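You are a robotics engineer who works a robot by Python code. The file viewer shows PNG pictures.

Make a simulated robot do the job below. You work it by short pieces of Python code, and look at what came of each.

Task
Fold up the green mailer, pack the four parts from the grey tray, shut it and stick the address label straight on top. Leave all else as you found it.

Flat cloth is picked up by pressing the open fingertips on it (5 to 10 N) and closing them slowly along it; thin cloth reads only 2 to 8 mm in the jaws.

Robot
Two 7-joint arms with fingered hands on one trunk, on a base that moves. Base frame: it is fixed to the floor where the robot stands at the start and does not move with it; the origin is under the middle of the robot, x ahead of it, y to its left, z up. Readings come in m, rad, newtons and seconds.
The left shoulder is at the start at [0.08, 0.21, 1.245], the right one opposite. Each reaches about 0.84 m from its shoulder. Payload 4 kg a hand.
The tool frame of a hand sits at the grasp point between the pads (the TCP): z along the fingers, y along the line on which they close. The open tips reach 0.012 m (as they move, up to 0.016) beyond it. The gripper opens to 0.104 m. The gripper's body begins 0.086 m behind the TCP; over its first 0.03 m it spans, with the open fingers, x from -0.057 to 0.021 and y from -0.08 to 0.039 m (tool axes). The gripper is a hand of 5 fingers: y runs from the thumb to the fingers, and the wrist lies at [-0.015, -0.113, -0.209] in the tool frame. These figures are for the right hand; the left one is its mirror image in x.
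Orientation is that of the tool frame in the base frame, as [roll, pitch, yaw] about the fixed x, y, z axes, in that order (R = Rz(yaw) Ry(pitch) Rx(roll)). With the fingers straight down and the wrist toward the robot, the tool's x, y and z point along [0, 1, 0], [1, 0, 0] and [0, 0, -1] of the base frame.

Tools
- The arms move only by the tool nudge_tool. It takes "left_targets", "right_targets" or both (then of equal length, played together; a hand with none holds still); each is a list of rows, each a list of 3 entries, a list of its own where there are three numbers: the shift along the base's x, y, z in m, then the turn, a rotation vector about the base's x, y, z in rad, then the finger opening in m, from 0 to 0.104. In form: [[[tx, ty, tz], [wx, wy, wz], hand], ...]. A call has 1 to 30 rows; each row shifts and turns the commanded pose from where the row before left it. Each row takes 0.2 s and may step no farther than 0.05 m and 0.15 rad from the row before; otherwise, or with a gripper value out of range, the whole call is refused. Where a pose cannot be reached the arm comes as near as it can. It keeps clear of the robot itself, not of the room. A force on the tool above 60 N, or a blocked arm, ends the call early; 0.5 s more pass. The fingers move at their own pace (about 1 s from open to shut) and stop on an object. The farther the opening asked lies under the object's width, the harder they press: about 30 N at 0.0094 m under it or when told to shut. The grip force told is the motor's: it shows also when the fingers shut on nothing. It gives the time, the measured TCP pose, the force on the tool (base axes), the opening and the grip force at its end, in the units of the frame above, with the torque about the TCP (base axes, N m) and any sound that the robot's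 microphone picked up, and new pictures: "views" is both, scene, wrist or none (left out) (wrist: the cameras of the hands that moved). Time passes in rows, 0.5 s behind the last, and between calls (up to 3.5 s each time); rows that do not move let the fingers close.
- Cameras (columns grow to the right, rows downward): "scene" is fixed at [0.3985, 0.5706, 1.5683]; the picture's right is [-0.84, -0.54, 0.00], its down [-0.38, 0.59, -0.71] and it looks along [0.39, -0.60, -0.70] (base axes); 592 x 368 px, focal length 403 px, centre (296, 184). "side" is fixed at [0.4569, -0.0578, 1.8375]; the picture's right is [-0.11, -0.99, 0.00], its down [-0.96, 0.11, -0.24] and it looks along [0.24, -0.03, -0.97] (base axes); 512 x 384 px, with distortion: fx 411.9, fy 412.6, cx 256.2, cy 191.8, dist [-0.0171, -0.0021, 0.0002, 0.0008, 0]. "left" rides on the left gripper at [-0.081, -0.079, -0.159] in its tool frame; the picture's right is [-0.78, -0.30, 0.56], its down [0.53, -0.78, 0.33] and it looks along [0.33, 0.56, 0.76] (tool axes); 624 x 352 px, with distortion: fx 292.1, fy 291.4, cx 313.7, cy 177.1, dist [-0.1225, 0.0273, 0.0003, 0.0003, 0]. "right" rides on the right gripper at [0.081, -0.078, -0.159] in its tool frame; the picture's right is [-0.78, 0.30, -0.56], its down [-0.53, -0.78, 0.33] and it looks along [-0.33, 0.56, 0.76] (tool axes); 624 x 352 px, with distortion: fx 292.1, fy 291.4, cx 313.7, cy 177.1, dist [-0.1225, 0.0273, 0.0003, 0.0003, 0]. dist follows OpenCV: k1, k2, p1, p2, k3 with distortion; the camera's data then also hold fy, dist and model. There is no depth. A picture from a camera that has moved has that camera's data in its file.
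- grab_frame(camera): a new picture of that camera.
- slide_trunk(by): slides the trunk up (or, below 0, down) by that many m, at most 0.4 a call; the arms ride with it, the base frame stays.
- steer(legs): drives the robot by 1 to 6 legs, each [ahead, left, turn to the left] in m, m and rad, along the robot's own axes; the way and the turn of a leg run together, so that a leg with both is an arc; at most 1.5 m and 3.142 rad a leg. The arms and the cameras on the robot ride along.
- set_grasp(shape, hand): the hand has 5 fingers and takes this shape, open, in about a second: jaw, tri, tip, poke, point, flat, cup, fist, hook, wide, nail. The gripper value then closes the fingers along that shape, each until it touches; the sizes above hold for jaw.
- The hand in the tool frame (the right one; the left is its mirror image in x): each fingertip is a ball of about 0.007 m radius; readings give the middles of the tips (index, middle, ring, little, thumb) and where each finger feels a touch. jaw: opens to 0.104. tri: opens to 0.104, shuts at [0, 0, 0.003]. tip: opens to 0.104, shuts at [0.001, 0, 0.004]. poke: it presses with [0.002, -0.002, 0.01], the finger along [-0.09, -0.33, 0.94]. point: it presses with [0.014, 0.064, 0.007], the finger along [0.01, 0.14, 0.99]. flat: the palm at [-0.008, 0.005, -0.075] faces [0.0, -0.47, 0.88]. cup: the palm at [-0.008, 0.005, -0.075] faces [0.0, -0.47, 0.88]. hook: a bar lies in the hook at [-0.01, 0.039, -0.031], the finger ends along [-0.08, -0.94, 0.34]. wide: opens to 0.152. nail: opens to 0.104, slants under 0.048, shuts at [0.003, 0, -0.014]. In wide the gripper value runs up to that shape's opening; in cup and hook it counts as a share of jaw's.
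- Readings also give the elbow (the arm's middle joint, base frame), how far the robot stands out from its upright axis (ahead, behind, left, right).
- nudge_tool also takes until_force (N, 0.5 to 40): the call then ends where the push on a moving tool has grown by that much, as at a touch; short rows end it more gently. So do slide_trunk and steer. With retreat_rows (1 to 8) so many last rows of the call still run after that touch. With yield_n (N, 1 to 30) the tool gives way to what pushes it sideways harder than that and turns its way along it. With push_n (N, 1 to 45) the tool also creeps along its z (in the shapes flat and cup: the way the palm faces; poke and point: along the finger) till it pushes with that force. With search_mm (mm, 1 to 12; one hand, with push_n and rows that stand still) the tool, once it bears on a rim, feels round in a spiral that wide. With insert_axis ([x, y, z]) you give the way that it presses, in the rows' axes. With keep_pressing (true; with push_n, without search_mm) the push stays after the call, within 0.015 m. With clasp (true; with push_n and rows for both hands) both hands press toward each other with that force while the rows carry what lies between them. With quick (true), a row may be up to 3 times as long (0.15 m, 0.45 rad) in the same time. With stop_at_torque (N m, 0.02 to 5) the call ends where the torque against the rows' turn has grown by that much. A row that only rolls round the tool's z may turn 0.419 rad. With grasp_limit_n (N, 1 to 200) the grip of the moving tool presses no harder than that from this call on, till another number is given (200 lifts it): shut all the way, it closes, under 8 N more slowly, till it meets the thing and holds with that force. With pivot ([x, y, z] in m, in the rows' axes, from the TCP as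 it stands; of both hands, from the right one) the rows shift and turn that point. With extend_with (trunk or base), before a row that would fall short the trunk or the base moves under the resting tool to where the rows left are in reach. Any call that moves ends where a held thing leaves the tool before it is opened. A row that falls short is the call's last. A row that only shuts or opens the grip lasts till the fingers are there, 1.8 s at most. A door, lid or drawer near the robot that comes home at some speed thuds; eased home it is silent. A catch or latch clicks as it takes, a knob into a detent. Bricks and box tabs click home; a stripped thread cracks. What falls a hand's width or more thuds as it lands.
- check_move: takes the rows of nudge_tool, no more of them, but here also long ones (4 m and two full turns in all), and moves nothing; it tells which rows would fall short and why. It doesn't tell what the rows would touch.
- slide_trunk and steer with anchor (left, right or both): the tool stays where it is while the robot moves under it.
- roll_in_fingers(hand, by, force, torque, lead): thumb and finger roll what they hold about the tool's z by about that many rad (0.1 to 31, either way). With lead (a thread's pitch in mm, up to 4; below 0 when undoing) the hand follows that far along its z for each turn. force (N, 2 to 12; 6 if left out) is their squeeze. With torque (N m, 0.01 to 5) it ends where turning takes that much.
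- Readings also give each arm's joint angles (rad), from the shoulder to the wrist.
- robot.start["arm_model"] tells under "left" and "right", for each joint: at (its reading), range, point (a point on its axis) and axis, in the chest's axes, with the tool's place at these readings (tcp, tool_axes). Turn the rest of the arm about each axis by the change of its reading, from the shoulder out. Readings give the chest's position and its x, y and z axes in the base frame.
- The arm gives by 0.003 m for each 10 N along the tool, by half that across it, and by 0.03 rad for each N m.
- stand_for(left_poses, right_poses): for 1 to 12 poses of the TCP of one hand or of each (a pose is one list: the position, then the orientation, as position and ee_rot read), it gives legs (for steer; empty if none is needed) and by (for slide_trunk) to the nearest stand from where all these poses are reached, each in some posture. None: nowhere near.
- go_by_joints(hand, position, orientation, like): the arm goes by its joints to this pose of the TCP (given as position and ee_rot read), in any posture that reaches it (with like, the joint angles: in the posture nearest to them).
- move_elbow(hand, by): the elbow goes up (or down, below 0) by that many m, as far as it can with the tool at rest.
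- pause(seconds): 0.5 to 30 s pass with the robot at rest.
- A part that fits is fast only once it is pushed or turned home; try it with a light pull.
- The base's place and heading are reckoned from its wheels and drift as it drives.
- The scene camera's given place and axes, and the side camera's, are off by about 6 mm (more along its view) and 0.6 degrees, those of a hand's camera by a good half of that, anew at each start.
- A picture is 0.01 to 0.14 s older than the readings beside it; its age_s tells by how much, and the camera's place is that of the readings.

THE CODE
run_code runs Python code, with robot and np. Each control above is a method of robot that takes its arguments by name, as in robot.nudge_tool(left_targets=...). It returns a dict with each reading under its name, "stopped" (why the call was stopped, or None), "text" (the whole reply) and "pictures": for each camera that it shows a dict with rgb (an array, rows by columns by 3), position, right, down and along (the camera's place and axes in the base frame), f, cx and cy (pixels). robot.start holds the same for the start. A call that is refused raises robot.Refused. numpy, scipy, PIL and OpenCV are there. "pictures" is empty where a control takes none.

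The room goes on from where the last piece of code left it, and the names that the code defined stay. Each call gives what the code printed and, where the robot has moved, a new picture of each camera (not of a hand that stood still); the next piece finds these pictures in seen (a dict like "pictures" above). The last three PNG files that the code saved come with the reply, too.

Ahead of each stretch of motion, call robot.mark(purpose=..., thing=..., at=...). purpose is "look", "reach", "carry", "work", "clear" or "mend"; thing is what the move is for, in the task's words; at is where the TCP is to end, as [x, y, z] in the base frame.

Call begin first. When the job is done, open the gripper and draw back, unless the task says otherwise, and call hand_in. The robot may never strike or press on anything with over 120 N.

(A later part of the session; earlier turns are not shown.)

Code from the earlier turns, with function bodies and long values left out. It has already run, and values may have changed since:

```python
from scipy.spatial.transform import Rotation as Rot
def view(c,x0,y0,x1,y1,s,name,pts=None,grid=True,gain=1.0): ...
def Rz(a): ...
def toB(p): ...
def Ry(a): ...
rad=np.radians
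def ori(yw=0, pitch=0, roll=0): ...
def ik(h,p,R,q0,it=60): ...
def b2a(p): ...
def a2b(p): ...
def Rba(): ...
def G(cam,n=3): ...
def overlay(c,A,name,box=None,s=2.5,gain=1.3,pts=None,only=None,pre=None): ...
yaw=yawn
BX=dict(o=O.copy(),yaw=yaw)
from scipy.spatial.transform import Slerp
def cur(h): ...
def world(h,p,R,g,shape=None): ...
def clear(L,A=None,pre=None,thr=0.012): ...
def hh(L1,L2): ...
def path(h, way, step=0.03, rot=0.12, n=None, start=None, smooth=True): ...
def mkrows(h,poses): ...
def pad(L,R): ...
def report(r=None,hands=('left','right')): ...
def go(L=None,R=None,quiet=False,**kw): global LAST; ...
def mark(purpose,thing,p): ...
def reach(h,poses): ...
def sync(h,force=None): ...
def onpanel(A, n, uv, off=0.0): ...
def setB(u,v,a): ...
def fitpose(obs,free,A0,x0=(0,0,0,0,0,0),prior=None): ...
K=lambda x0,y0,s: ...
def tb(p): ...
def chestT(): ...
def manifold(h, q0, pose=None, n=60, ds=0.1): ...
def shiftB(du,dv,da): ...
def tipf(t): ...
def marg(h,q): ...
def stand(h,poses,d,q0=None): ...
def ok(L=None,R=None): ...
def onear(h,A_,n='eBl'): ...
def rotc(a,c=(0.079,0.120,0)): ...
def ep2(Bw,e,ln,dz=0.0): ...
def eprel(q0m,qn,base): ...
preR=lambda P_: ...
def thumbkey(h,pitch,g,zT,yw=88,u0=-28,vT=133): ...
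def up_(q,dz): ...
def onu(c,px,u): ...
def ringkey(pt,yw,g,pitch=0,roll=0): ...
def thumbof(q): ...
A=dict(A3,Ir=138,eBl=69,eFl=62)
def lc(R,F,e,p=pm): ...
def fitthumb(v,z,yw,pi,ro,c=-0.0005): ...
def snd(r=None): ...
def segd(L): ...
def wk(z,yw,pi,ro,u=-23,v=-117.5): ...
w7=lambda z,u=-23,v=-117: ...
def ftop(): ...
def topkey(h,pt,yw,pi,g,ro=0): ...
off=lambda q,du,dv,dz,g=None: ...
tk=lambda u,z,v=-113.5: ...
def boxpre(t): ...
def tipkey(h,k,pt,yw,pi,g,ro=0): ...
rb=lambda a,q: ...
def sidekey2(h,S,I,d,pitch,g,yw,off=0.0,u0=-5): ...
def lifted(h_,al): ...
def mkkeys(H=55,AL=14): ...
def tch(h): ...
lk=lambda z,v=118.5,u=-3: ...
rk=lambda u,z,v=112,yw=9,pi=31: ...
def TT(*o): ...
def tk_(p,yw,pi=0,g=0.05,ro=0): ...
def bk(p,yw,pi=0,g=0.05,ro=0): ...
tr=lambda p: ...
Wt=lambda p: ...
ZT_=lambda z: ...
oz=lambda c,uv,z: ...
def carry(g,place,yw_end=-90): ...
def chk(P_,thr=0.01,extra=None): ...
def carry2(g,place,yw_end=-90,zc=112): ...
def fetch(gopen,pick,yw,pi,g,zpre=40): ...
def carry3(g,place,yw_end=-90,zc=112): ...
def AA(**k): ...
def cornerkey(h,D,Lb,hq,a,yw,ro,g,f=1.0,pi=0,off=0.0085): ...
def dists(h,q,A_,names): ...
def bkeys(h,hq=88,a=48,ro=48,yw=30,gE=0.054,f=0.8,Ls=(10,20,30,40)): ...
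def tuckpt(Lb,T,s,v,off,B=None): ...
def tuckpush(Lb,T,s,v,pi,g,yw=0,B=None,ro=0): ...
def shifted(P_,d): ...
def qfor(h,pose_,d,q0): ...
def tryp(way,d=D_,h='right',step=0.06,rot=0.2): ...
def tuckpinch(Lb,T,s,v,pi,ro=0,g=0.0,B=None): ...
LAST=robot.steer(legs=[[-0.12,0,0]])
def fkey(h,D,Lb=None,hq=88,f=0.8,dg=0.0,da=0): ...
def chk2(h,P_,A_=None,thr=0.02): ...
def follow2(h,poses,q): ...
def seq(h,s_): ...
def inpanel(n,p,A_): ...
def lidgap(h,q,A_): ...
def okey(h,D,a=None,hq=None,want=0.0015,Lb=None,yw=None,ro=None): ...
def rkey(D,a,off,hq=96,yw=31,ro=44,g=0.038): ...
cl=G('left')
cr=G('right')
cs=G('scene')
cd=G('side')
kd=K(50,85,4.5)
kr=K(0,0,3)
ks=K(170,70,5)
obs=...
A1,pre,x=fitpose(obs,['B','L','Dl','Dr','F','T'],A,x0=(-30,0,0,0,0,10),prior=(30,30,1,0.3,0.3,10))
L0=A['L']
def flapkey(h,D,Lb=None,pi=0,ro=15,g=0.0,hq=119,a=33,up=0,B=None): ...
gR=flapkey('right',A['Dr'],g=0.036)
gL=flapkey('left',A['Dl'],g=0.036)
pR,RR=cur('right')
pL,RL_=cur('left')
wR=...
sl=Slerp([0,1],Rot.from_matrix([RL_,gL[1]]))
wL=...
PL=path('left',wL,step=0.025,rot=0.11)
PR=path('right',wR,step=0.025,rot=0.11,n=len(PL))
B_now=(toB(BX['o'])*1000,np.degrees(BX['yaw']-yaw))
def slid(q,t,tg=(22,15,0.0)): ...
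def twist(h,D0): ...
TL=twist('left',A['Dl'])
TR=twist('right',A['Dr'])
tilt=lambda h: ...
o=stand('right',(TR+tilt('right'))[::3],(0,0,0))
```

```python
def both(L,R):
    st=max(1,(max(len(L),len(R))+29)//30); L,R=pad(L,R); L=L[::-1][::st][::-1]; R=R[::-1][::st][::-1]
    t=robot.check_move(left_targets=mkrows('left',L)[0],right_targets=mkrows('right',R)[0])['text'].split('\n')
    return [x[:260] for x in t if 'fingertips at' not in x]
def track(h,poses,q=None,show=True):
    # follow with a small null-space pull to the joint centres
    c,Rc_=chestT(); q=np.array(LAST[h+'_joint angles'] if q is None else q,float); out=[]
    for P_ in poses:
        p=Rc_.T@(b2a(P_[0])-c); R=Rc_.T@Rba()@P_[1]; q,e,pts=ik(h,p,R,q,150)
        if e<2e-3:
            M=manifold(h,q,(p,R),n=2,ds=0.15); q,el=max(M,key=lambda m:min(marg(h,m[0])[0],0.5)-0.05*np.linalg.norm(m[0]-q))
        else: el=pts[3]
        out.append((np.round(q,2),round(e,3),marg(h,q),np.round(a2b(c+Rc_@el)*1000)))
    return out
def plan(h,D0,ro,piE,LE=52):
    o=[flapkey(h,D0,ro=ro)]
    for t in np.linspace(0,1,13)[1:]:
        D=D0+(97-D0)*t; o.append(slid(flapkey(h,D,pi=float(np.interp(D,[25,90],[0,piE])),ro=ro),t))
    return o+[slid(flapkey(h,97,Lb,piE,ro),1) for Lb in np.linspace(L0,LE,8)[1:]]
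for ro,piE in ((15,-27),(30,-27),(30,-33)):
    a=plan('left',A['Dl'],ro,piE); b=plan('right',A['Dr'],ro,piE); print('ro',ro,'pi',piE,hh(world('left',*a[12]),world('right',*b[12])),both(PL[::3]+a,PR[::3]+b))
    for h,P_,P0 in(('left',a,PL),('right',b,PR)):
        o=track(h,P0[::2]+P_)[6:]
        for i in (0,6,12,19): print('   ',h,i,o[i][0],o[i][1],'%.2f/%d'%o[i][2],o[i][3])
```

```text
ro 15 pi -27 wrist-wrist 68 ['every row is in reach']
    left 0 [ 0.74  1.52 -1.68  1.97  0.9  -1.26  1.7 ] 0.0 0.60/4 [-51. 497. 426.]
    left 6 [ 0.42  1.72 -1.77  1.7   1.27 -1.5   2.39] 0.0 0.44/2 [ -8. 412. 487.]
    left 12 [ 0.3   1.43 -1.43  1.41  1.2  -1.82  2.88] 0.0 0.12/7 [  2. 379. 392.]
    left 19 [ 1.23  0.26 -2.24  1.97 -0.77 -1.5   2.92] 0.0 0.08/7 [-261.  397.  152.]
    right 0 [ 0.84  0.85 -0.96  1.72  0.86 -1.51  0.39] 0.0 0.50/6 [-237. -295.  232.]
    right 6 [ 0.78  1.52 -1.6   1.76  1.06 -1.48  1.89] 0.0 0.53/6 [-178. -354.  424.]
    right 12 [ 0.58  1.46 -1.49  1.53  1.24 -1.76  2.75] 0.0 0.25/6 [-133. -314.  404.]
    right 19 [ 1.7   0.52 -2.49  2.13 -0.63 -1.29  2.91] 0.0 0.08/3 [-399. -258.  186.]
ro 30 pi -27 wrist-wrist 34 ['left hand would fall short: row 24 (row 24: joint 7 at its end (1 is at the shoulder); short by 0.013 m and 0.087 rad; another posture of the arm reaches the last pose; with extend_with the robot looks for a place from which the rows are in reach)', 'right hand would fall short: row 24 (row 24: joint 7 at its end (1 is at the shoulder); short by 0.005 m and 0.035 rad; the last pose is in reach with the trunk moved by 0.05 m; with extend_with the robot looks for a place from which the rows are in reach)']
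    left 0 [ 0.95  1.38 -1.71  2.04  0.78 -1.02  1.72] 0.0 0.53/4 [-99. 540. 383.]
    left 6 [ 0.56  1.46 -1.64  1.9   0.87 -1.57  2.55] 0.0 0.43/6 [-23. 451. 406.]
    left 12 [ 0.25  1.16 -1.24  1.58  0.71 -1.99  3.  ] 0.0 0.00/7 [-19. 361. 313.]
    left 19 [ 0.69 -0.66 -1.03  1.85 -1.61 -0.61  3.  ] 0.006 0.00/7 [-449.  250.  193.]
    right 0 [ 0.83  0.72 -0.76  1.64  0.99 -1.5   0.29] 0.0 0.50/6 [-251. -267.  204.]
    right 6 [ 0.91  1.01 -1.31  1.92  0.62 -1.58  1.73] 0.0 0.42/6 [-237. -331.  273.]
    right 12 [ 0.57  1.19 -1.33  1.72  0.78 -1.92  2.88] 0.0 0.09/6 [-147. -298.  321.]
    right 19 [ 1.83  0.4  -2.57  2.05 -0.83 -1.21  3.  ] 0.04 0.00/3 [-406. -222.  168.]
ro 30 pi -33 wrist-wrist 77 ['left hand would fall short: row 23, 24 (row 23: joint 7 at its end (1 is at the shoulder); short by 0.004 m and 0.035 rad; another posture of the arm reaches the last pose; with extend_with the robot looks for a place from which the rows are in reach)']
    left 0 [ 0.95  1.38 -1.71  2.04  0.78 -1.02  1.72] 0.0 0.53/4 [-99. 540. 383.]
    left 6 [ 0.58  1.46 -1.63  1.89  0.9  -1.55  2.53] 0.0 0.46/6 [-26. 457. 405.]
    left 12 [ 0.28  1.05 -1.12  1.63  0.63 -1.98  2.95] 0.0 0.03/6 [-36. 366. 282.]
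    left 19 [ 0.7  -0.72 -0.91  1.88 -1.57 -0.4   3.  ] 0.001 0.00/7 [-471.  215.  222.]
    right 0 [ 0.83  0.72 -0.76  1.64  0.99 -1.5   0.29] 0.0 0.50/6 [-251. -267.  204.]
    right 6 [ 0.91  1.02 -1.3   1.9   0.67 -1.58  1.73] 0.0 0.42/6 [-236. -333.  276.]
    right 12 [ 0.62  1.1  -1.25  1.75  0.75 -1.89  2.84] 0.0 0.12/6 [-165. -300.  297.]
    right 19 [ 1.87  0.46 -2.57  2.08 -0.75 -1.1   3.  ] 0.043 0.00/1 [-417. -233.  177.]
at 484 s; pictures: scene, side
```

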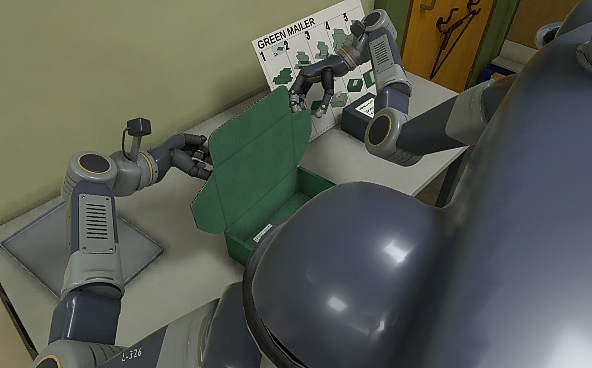

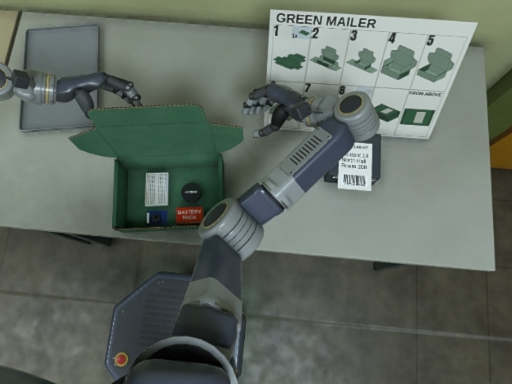

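```python
RO=6; PIE=-25; DE=95
def twist(h,D0,n=14):
    o=[]
    for t in np.linspace(0,1,n+1)[1:]:
        D=D0+(DE-D0)*t; o.append(slid(flapkey(h,D,pi=float(np.interp(D,[25,90],[0,PIE])),ro=RO),t))
    return o
tilt=lambda h,LE=54:[slid(flapkey(h,DE,Lb,PIE,RO),1) for Lb in np.linspace(L0,LE,9)[1:]]
sync('left',[0,0,0]); sync('right',[0,0,0])
gR=flapkey('right',A['Dr'],g=0.034,ro=RO); gL=flapkey('left',A['Dl'],g=0.034,ro=RO)
pR,RR=cur('right'); pL,RL_=cur('left')
wR=[(gR[0]+[0.004,-0.052,-0.004],Slerp([0,1],Rot.from_matrix([RR,gR[1]]))(0.6).as_matrix(),0.042),(gR[0]+[0,-0.022,0.002],gR[1],0.04),gR]
sl=Slerp([0,1],Rot.from_matrix([RL_,gL[1]]))
wL=[(pL+[0.009,0.025,0.008],RL_,0.05),(np.array([gL[0][0]+0.043,gL[0][1]+0.0,gL[0][2]+0.042]),sl(0.35).as_matrix(),0.042),(gL[0]+[0.008,0.008,0.044],sl(0.8).as_matrix(),0.04),(gL[0]+[0.001,0.004,0.022],gL[1],0.038),gL]
PL=path('left',wL,step=0.025,rot=0.11); PR=path('right',wR,step=0.025,rot=0.11,n=len(PL))
a=twist('left',A['Dl'])+tilt('left'); b=twist('right',A['Dr'])+tilt('right')
t=both(PL[::3]+a,PR[::3]+b); print(t,hh(world('left',*a[13]),world('right',*b[13])))
for h,P_,P0 in(('left',a,PL),('right',b,PR)):
    o=track(h,P0[::2]+P_)[len(P0[::2]):]
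    for i in (6,13,21): print('   ',h,i,o[i][0],o[i][1],'%.2f/%d'%o[i][2],o[i][3])
    for q in P0:
        c=clear(world(h,*q),A,thr=0.006)
        if c: print(h,np.round(q[0]*1000),c)
for D,Lb in ((0,1),(30,1),(60,1),(95,1),(95,54)):
    q=flapkey('right',D,Lb,float(np.interp(D,[25,90],[0,PIE])),RO); print(D,Lb,clear(world('right',*q),AA(D=D,L=Lb),thr=0.025))
assert t[0].startswith('every')
mark('mend','dust flaps of the mailer',gR[0])
go(PL,PR)
cl=G('left'); cr=G('right'); cs=G('scene'); cd=G('side')
overlay(cl,A,'a.png',s=1.6); overlay(cr,A,'b.png',s=1.6); overlay(cd,A,'c.png',box=(30,50,290,245),s=3.6)
```

```text
['every row is in reach'] wrist-wrist 72
    left 6 [ 0.33  1.73 -1.78  1.57  1.36 -1.59  2.22] 0.0 0.42/6 [ -1. 388. 490.]
    left 13 [ 0.22  1.83 -1.95  1.27  1.83 -1.49  2.68] 0.0 0.33/7 [ -1. 352. 522.]
    left 21 [ 0.07  2.16 -2.57  1.7   1.71 -0.66  3.  ] 0.198 0.00/2 [-47. 306. 620.]
    right 6 [ 0.66  1.68 -1.72  1.66  1.22 -1.47  1.84] 0.0 0.49/2 [-151. -331.  473.]
    right 13 [ 0.5   1.74 -1.79  1.39  1.64 -1.56  2.56] 0.0 0.43/2 [-120. -297.  492.]
    right 21 [ 1.51  0.56 -2.32  2.15 -0.47 -1.41  2.77] 0.0 0.23/7 [-373. -273.  191.]
0 1 {'L': 'index 21', 'Dr': 'thumb -2'}
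30 1 {'L': 'index 20', 'Dr': 'thumb -2'}
60 1 {'L': 'index 20', 'T': 'thumb 20', 'Dr': 'thumb -2'}
95 1 {'L': 'index 19', 'T': 'thumb 18', 'Dr': 'thumb -3'}
95 54 {'F': 'little 25', 'L': 'index 19', 'T': 'thumb 18', 'eFr': 'little 22', 'Dr': 'thumb -3', 'Sr': 'little 20', 'Pr': 'little 21', 'Ir': 'little 20'}
t 486.9 stopped None {}
  left p [ 91.1 141.8 194.2] err [-0.8 -2.3 -1.4] 0.3deg F [-0.1  1.4  0.3] gap 0.0349 grip 0.0 elbow z 0.45
  right p [  94.  -142.9  195.7] err [-1.4  1.4  0.4] 0.2deg F [0.2 0.  0.3] gap 0.0324 grip 0.0 elbow z 0.19
at 487 s; pictures: scene, right, left, side, a.png, b.png, c.png
```

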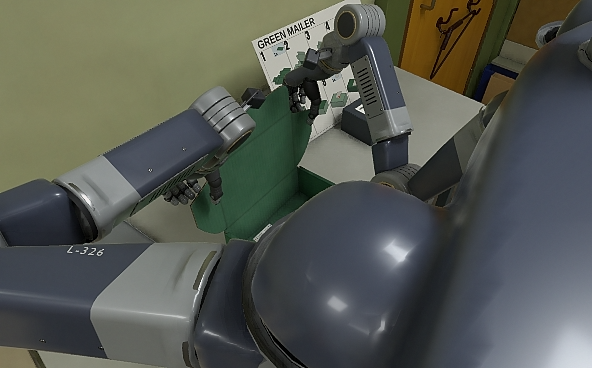

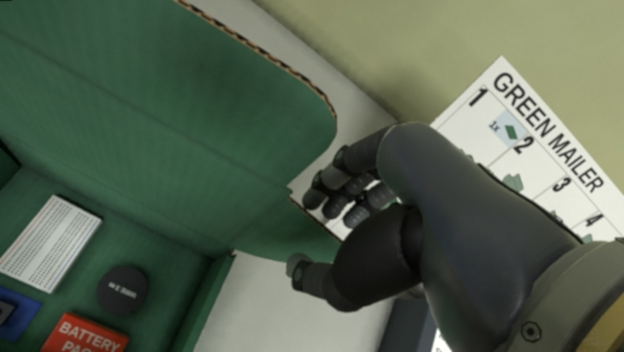

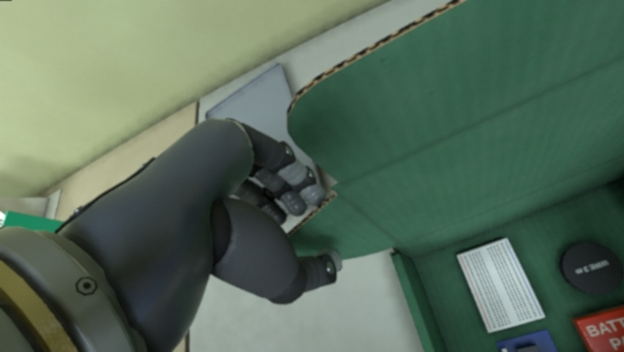

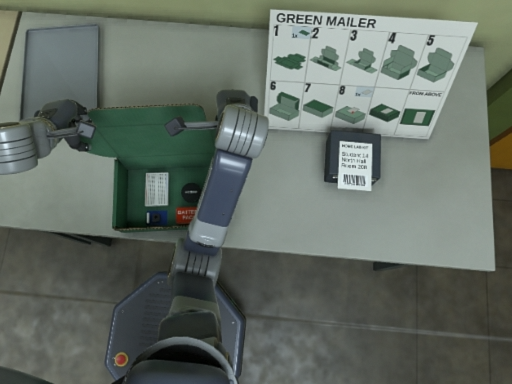

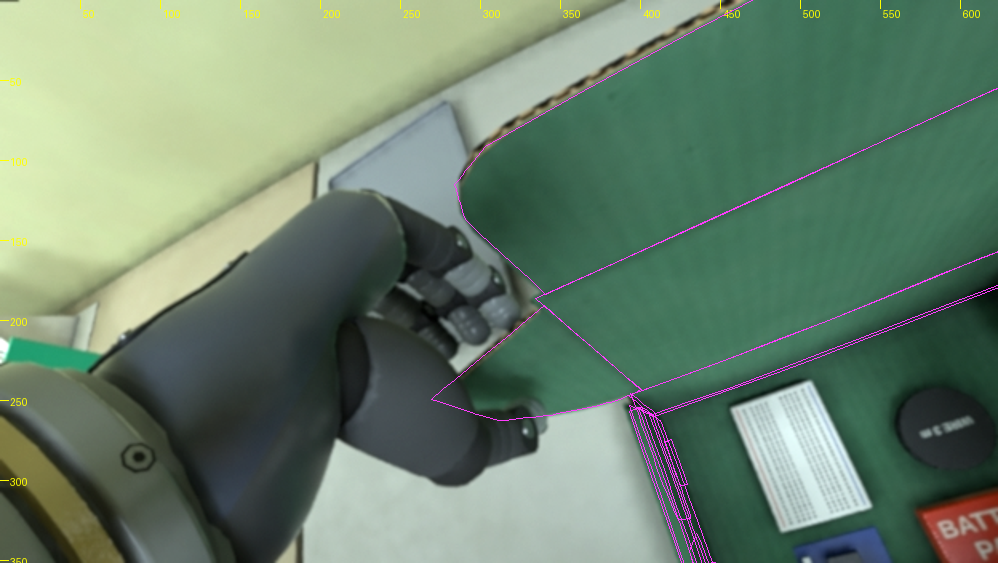

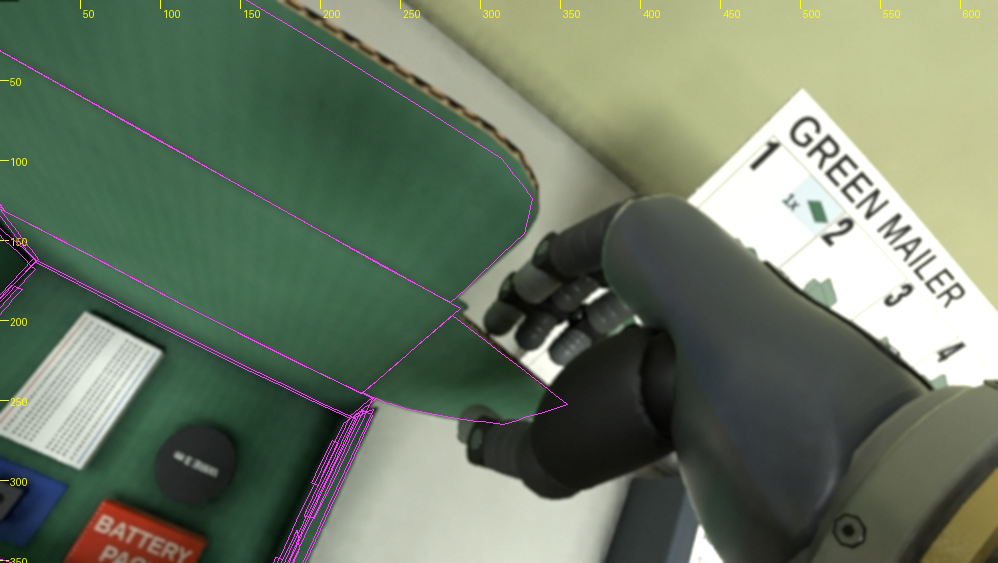

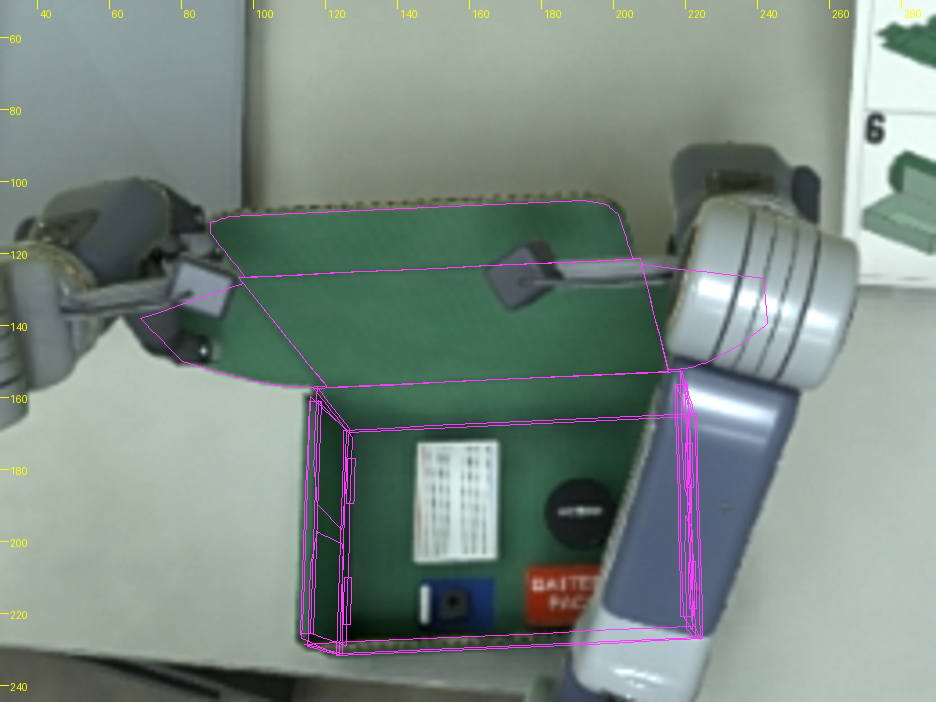

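```python
sync('left',[0,0,0]); sync('right',[0,0,0])
gR0=flapkey('right',A['Dr'],ro=RO); gL0=flapkey('left',A['Dl'],ro=RO)
mark('reach','dust flaps of the mailer',gR0[0])
go([(gL0[0],gL0[1],g) for g in(0.012,0,0,0)],[(gR0[0],gR0[1],g) for g in(0.012,0,0,0)],grasp_limit_n=20)
print(tch('left'),tch('right')); print(LAST['left_fingertips'],LAST['right_fingertips'])
for h in('left','right'): print(np.round(LAST[h+'_joint angles'],2),np.round(a2b(np.array(LAST[h+'_elbow']))*1000))
a=twist('left',A['Dl']); b=twist('right',A['Dr']); print(both(a+tilt('left'),b+tilt('right')))
cl=G('left'); cr=G('right')
overlay(cl,A,'a.png',s=1.6); overlay(cr,A,'b.png',s=1.6)
```

```text
t 489.3 stopped None {'left_mean force': [-0.07, 0.1, 0.04], 'left_touch': [[-0.0077, -0.001, 0.0038], [0.0097, -0.0023, 0.0021], [0.0273, -0.0021, -0.0005], None, [-0.0009, -0.0048, 0.0017]], 'right_mean force': [0.15, 0.14, -0.15], 'right_touch': [[0.0077, -0.0013, 0.0043], [-0.0106, -0.0015, 0.0027], [-0.026, -0.0027, 0.0009], None, [0.0005, -0.0057, 0.0023]]}
  left p [ 91.1 145.7 196. ] err [-0.7  1.6  0.4] 0.3deg F [0.3 1.6 0. ] gap 0.0 grip 20.2 elbow z 0.45
  right p [  95.4 -145.5  196.5] err [ 0.  -1.2  1.2] 0.4deg F [-0.3 -1.2 -0.7] gap 0.0 grip 20.1 elbow z 0.19
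[array([ 90.7, 137.6, 193. ]), array([ 87.5, 154.8, 193.1]), array([ 85.8, 172.5, 194. ]), None, array([ 86.3, 144.1, 194.8])] [array([  93.9, -137.4,  193.1]), array([  93.5, -155.8,  192.7]), array([  92.2, -171.3,  192.9]), None, array([  89.5, -144.8,  194.7])]
[[-0.0078, 0.0035, 0.004], [0.0097, 0.0041, 0.0019], [0.0263, 0.0033, -0.0004], [0.0421, 0.0014, -0.0121], [-0.0022, -0.009, 0.0027]] [[0.0077, 0.0036, 0.0032], [-0.0098, 0.0034, 0.0035], [-0.0282, 0.0015, 0.0014], [-0.0429, 0.002, -0.0123], [0.0016, -0.0089, 0.0023]]
[ 0.62  1.59 -1.7   1.92  0.97 -1.37  1.68] [-31. 470. 450.]
[-0.25  0.65  0.44  1.76 -0.01 -1.83 -0.28] [-180.  -77.  188.]
['every row is in reach']
at 489 s; pictures: scene, right, left, side, a.png, b.png
```

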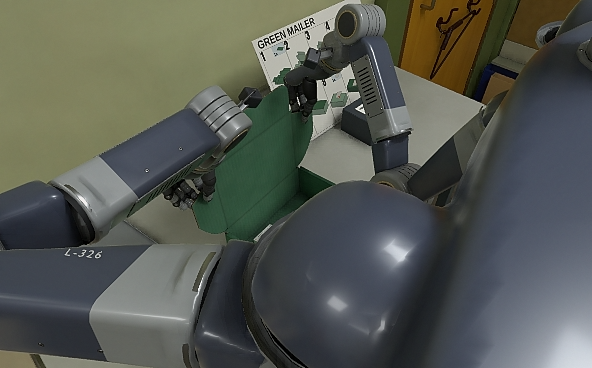

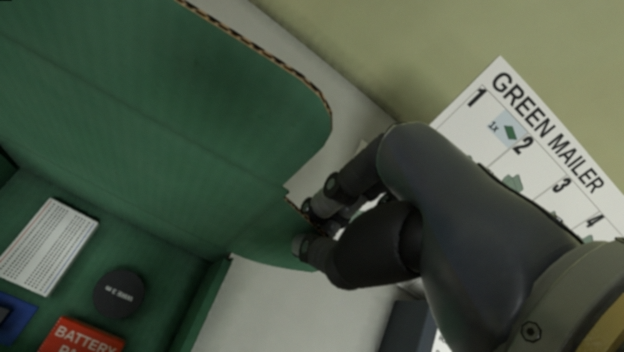

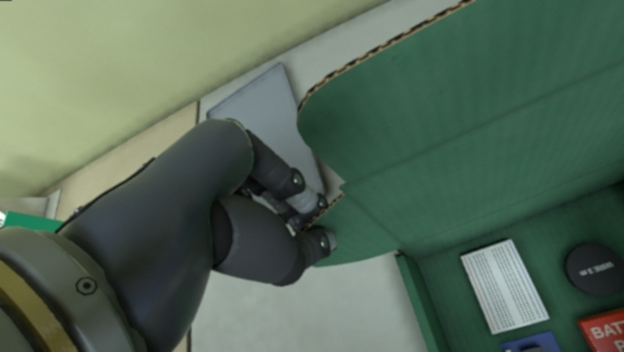

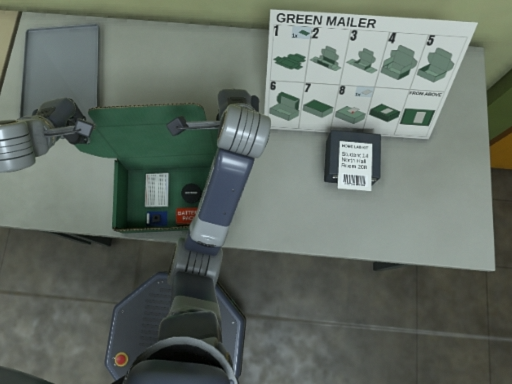

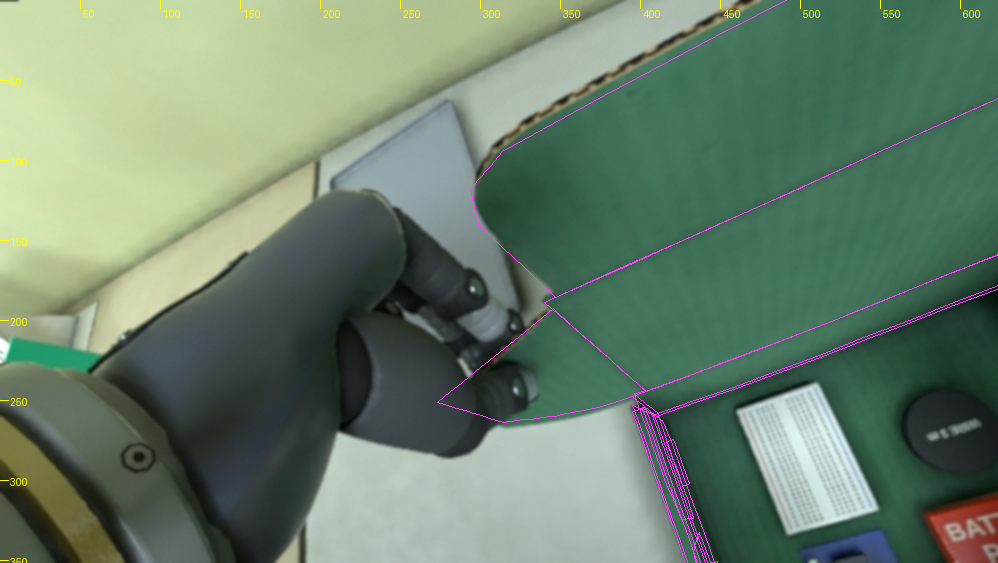

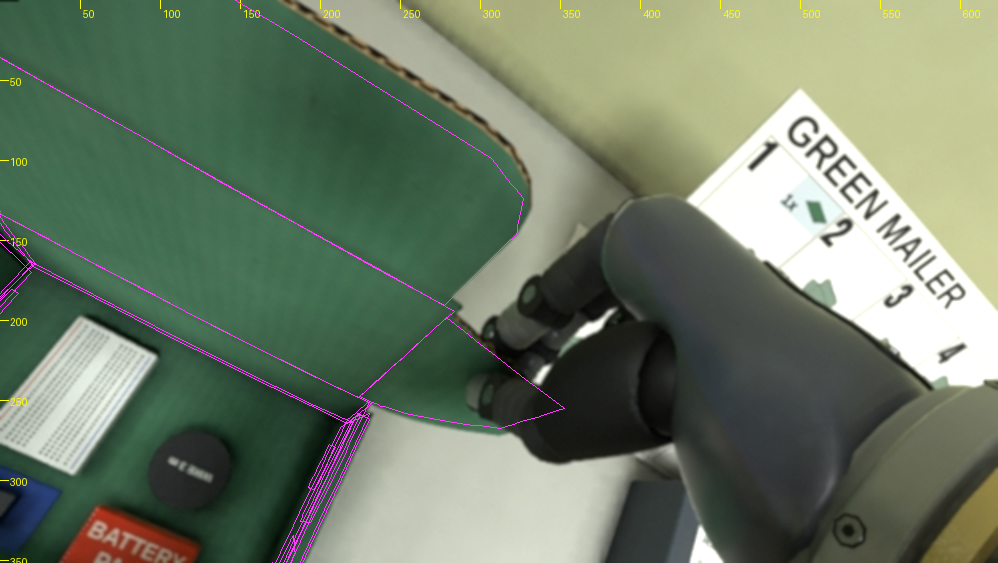

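```python
def flapkey(h,D,Lb=None,pi=0,ro=15,g=0.0,hq=120,a=34,up=0,B=None,yo=-0.0035):
    s=1 if h=='left' else -1; Lb=L0 if Lb is None else Lb; A_=AA(D=D,L=Lb)
    if B is not None: A_['B']=B
    pt=onpanel(A_,'D'+h[0],((154+hq+up)/1000,s*(111+a)/1000),-0.0012)
    R=Ry(-rad(A_['B']+Lb-90))@ori(s*D,pi,-s*ro)
    return (pt-R@[0,yo,0.003],R,g)
sync('left',[0,0,0]); sync('right',[0,0,0])
for h in('left','right'): print(np.round((flapkey(h,A['D'+h[0]],ro=RO)[0]-cur(h)[0])*1000,1))
a=twist('left',A['Dl']); b=twist('right',A['Dr']); t=both(a,b); print(t); assert t[0].startswith('every')
mark('work','dust flaps of the mailer',b[-1][0])
go(a+[a[-1]]*2,b+[b[-1]]*2)
setB(22,15,0); A.update(Dl=95,Dr=95); report()
print(tch('left'),tch('right'))
for h in('left','right'): print(np.round(LAST[h+'_joint angles'],2),np.round(a2b(np.array(LAST[h+'_elbow']))*1000),LAST[h+'_torque'])
cl=G('left'); cr=G('right'); cd=G('side'); cs=G('scene')
overlay(cl,A,'a.png',s=1.6); overlay(cr,A,'b.png',s=1.6); overlay(cd,A,'c.png',box=(30,30,290,245),s=3.6)
```

```text
[ 4.1 -0.3 -0.2]
[ 3.5  0.2 -0.9]
['every row is in reach']
t 492.9 stopped None {'left_mean force': [0.46, 3.3, 2.03], 'left_touch': [[-0.0048, 0.0004, 0.0063], [0.0142, 0.001, 0.0081], [0.0276, -0.0019, 0.0023], None, [0.0005, -0.0082, -0.004]], 'right_mean force': [-1.25, -2.86, 1.46], 'right_touch': [[0.0067, -0.0006, 0.0055], [-0.0148, 0.0007, 0.0098], [-0.0269, -0.0032, 0.0026], None, [0.0014, -0.0094, -0.0069]]}
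  left p [133.9 109.1 197.6] err [0.3 0.5 0.8] 0.7deg F [-0.5  2.5  1.7] gap 0.0 grip 19.9 elbow z 0.43
  right p [ 101.9 -112.2  197.9] err [-0.8  1.5  1.1] 1.0deg F [-0.6 -1.6  1.4] gap 0.0 grip 20.8 elbow z 0.28
t 492.9 stopped None {'left_mean force': [0.46, 3.3, 2.03], 'left_touch': [[-0.0048, 0.0004, 0.0063], [0.0142, 0.001, 0.0081], [0.0276, -0.0019, 0.0023], None, [0.0005, -0.0082, -0.004]], 'right_mean force': [-1.25, -2.86, 1.46], 'right_touch': [[0.0067, -0.0006, 0.0055], [-0.0148, 0.0007, 0.0098], [-0.0269, -0.0032, 0.0026], None, [0.0014, -0.0094, -0.0069]]}
  left p [ 61.5 112.8 197.6] err [0.3 0.5 0.8] 0.7deg F [-0.8  2.4  1.7] gap 0.0 grip 19.9 elbow z 0.43
  right p [  60.3 -110.9  197.9] err [-1.   1.3  1.1] 1.0deg F [-0.4 -1.7  1.4] gap 0.0 grip 20.8 elbow z 0.28
[array([ 66.7, 111.3, 191.7]), array([ 47.9, 108.5, 189.5]), array([ 34.6, 106.4, 195.8]), None, array([ 61.7, 106.9, 204.5])] [array([  67.4, -109. ,  193.2]), array([  46.2, -105.8,  188.3]), array([  34.1, -103.5,  196.2]), None, array([  62.2, -105.2,  208. ])]
[ 0.27  1.52 -1.52  1.28  1.4  -1.81  2.7 ] [-101.  359.  427.] [0.33, -0.06, -0.03]
[-0.69  1.06  0.86  1.4  -1.1  -1.99  1.26] [-197.    8.  282.] [-0.5, 0.03, 0.11]
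at 493 s; pictures: scene, right, left, side, a.png, b.png, c.png
```

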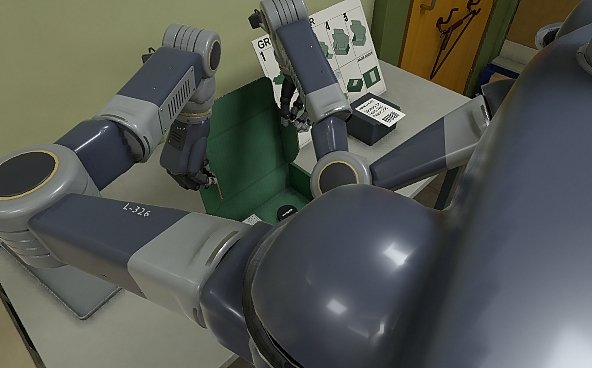

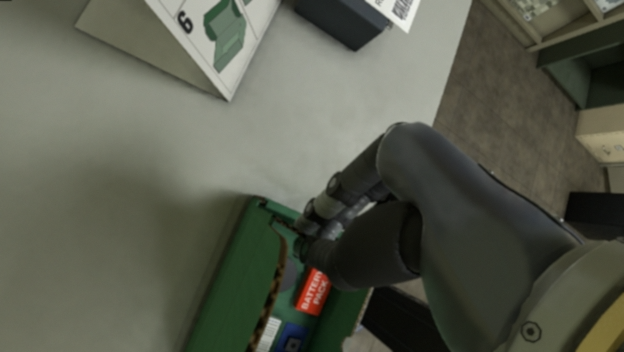

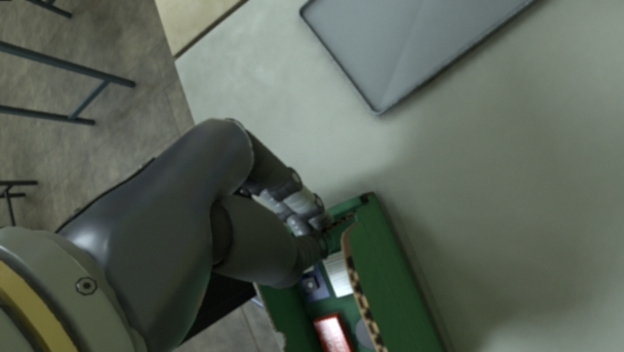

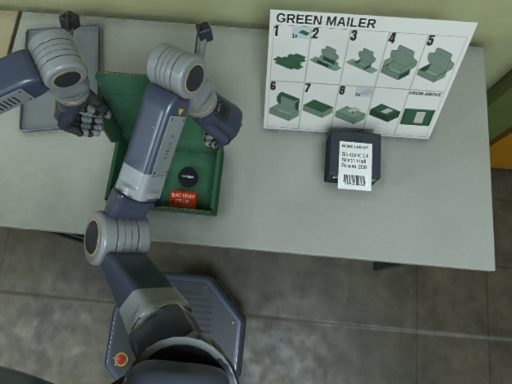

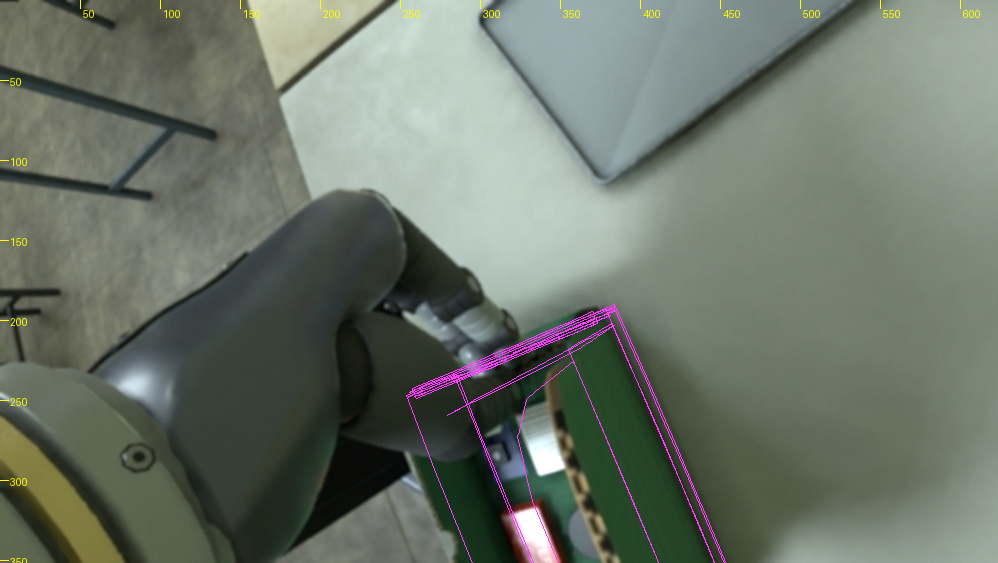

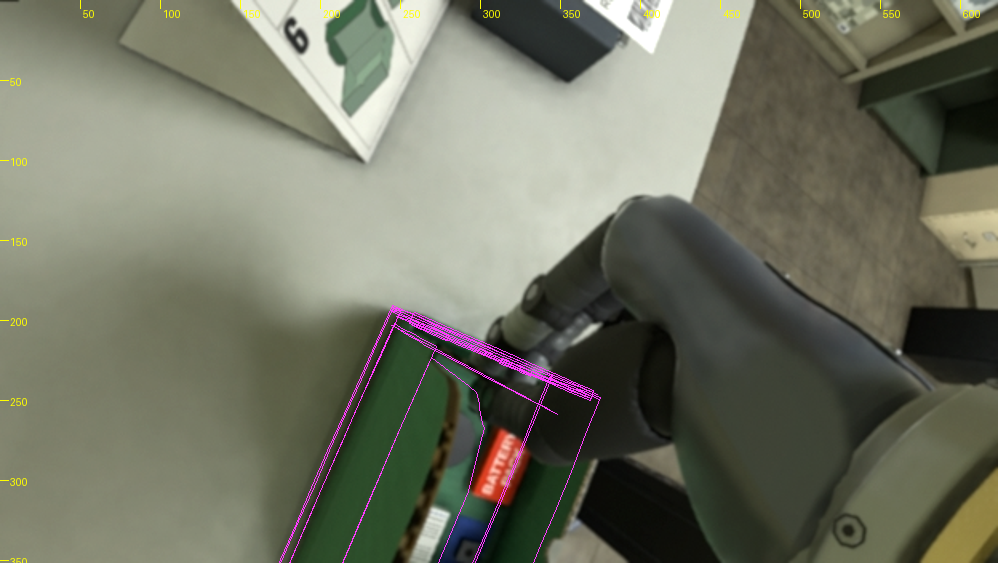

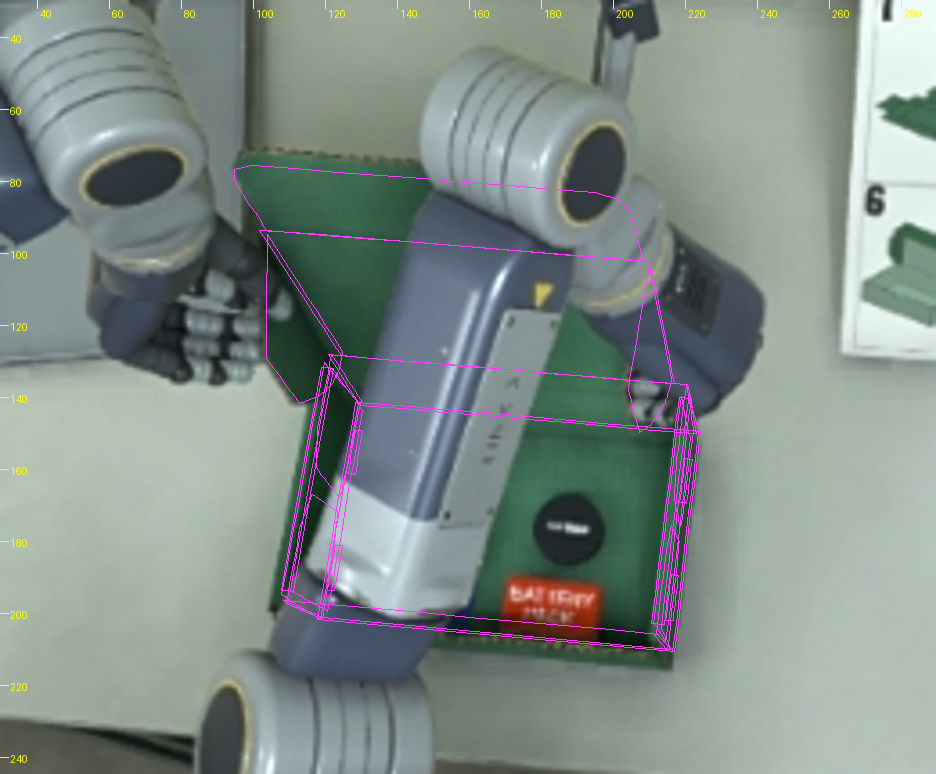

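```python
view(cl,230,170,470,352,4.4,'a.png',gain=1.6); view(cr,160,170,400,352,4.4,'b.png',gain=1.6); view(cs,185,70,350,235,6,'c.png',gain=1.4)
```

```text
at 493 s; pictures: a.png, b.png, c.png
```

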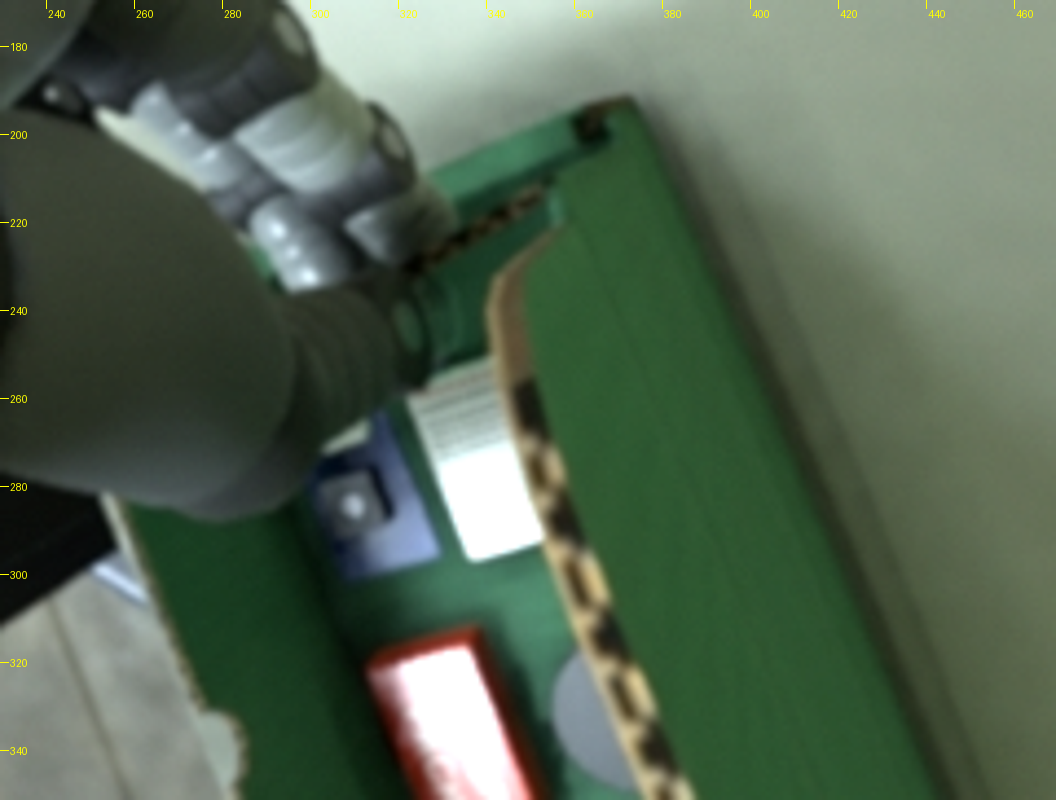

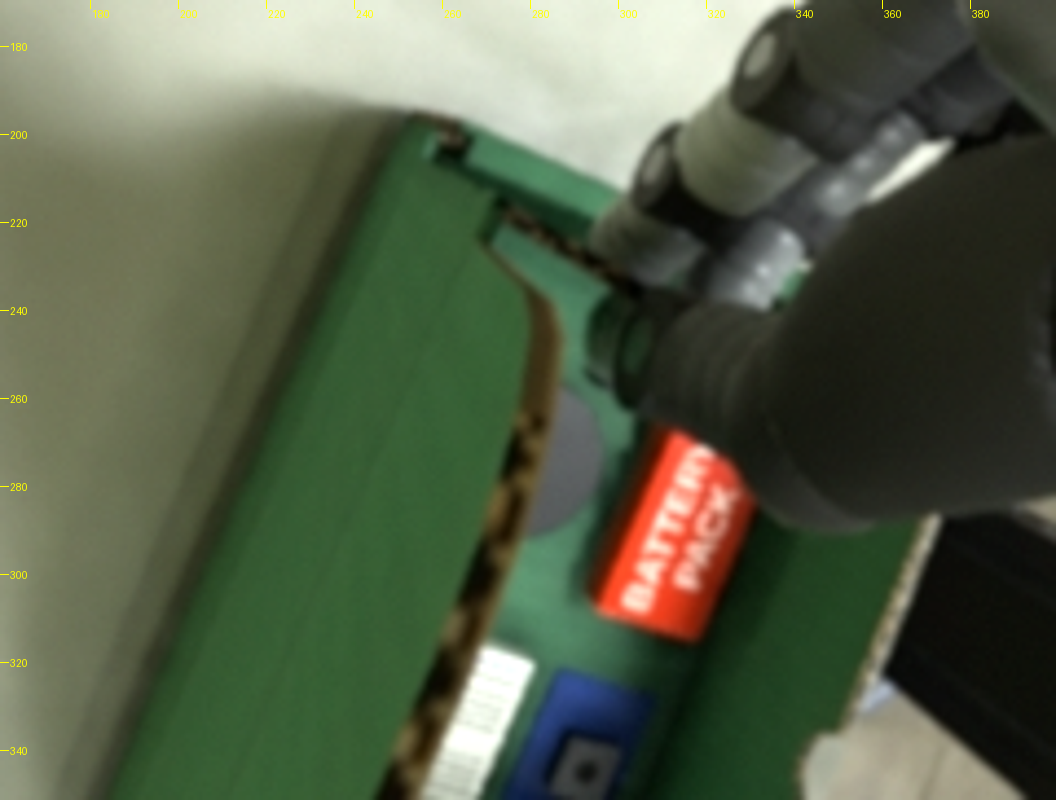

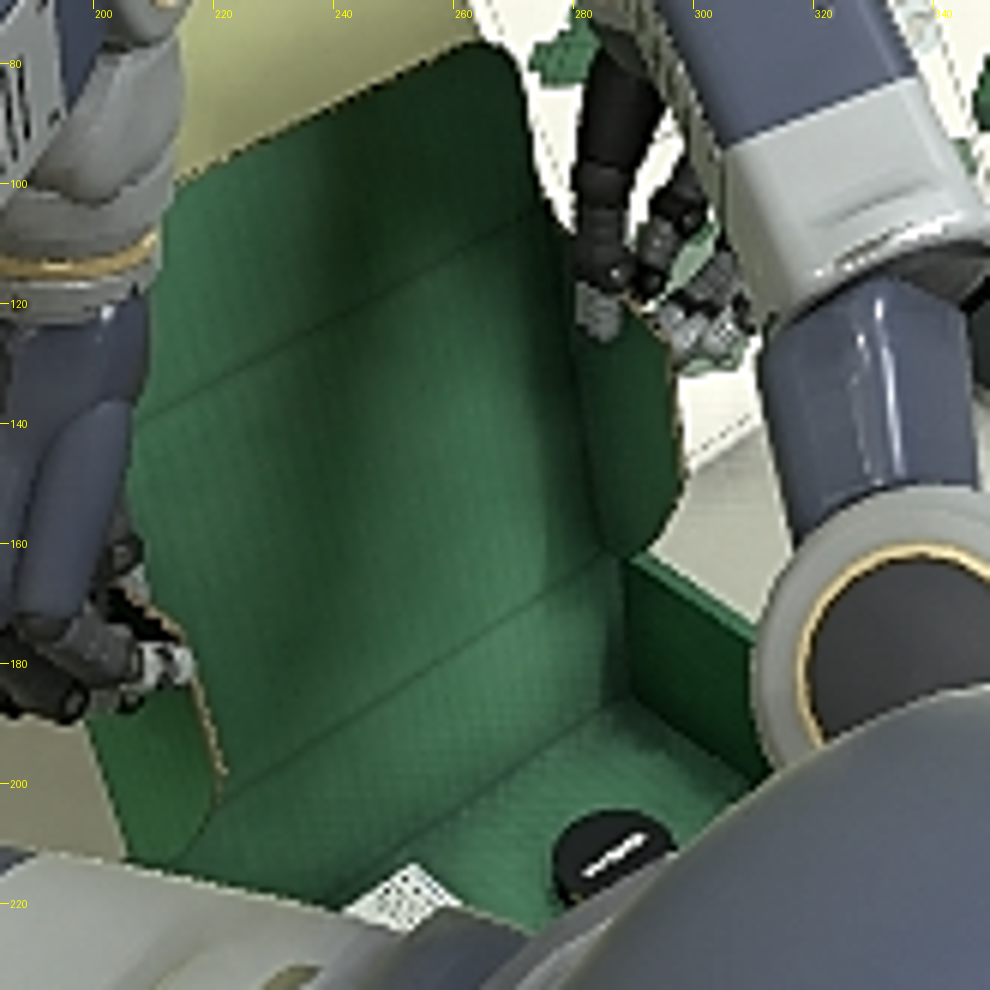

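```python
kl=K(230,170,4.4); kr=K(160,170,4.4); ks=K(185,70,6); kd=K(30,30,3.6)
obs=[(cl,'B',(79,122),kl(634,96)),(cl,'B',(154,120),kl(600,112)),(cl,'Dl',(301,111),kl(549,187)),(cl,'L',(308,111),kl(556,205)),(cl,'T',(372,101),kl(492,330)),(cl,'F',(-154,0),kl(214,800)),
     (cr,'B',(79,-122),kr(408,113)),(cr,'B',(154,-120),kr(444,130)),(cr,'Dr',(301,-111),kr(500,205)),(cr,'L',(308,-111),kr(492,222)),(cr,'T',(372,-101),kr(556,345)),
     (cs,'Dr',(279,-178),ks(670,343)),(cs,'Dr',(220,-178),ks(686,477)),(cs,'Dl',(279,178),ks(183,630)),(cs,'Dl',(220,178),ks(225,772)),(cs,'L',(308,-111),ks(548,203)),(cs,'L',(154,-111),ks(612,548)),(cs,'base',(77,-114),ks(627,697)),(cs,'T',(372,-101),ks(497,48)),
     (cd,'F',(-154,120),kd(268,609)),(cd,'F',(-154,-120),kd(672,667)),(cd,'Dl',(279,178),kd(267,362)),(cd,'Dl',(220,178),kd(299,404)),(cd,'T',(372,101),kd(236,153))]
obs=[o for o in obs if o[2]!=(-154,0)]
A1,pre,x=fitpose(obs,['B','L','Dl','Dr','F','T'],A,x0=(-8,0,0,0,0,0),prior=(30,30,2,2,5,10))
overlay(cl,A1,'a.png',box=(230,170,470,352),s=3.6,pre=pre,gain=1.6); overlay(cr,A1,'b.png',box=(160,170,400,352),s=3.6,pre=pre,gain=1.6); overlay(cd,A1,'c.png',box=(70,50,250,235),s=4.5,pre=pre)
```

```text
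pose [-10.4   2.9   1.    0.2  -1.   -0.4] {'B': np.float64(84.9), 'L': np.float64(-5.0), 'Dl': np.float64(99.3), 'Dr': np.float64(95.1), 'F': np.float64(84.4), 'T': np.float64(1.1)} rms 3.7
at 493 s; pictures: a.png, b.png, c.png
```

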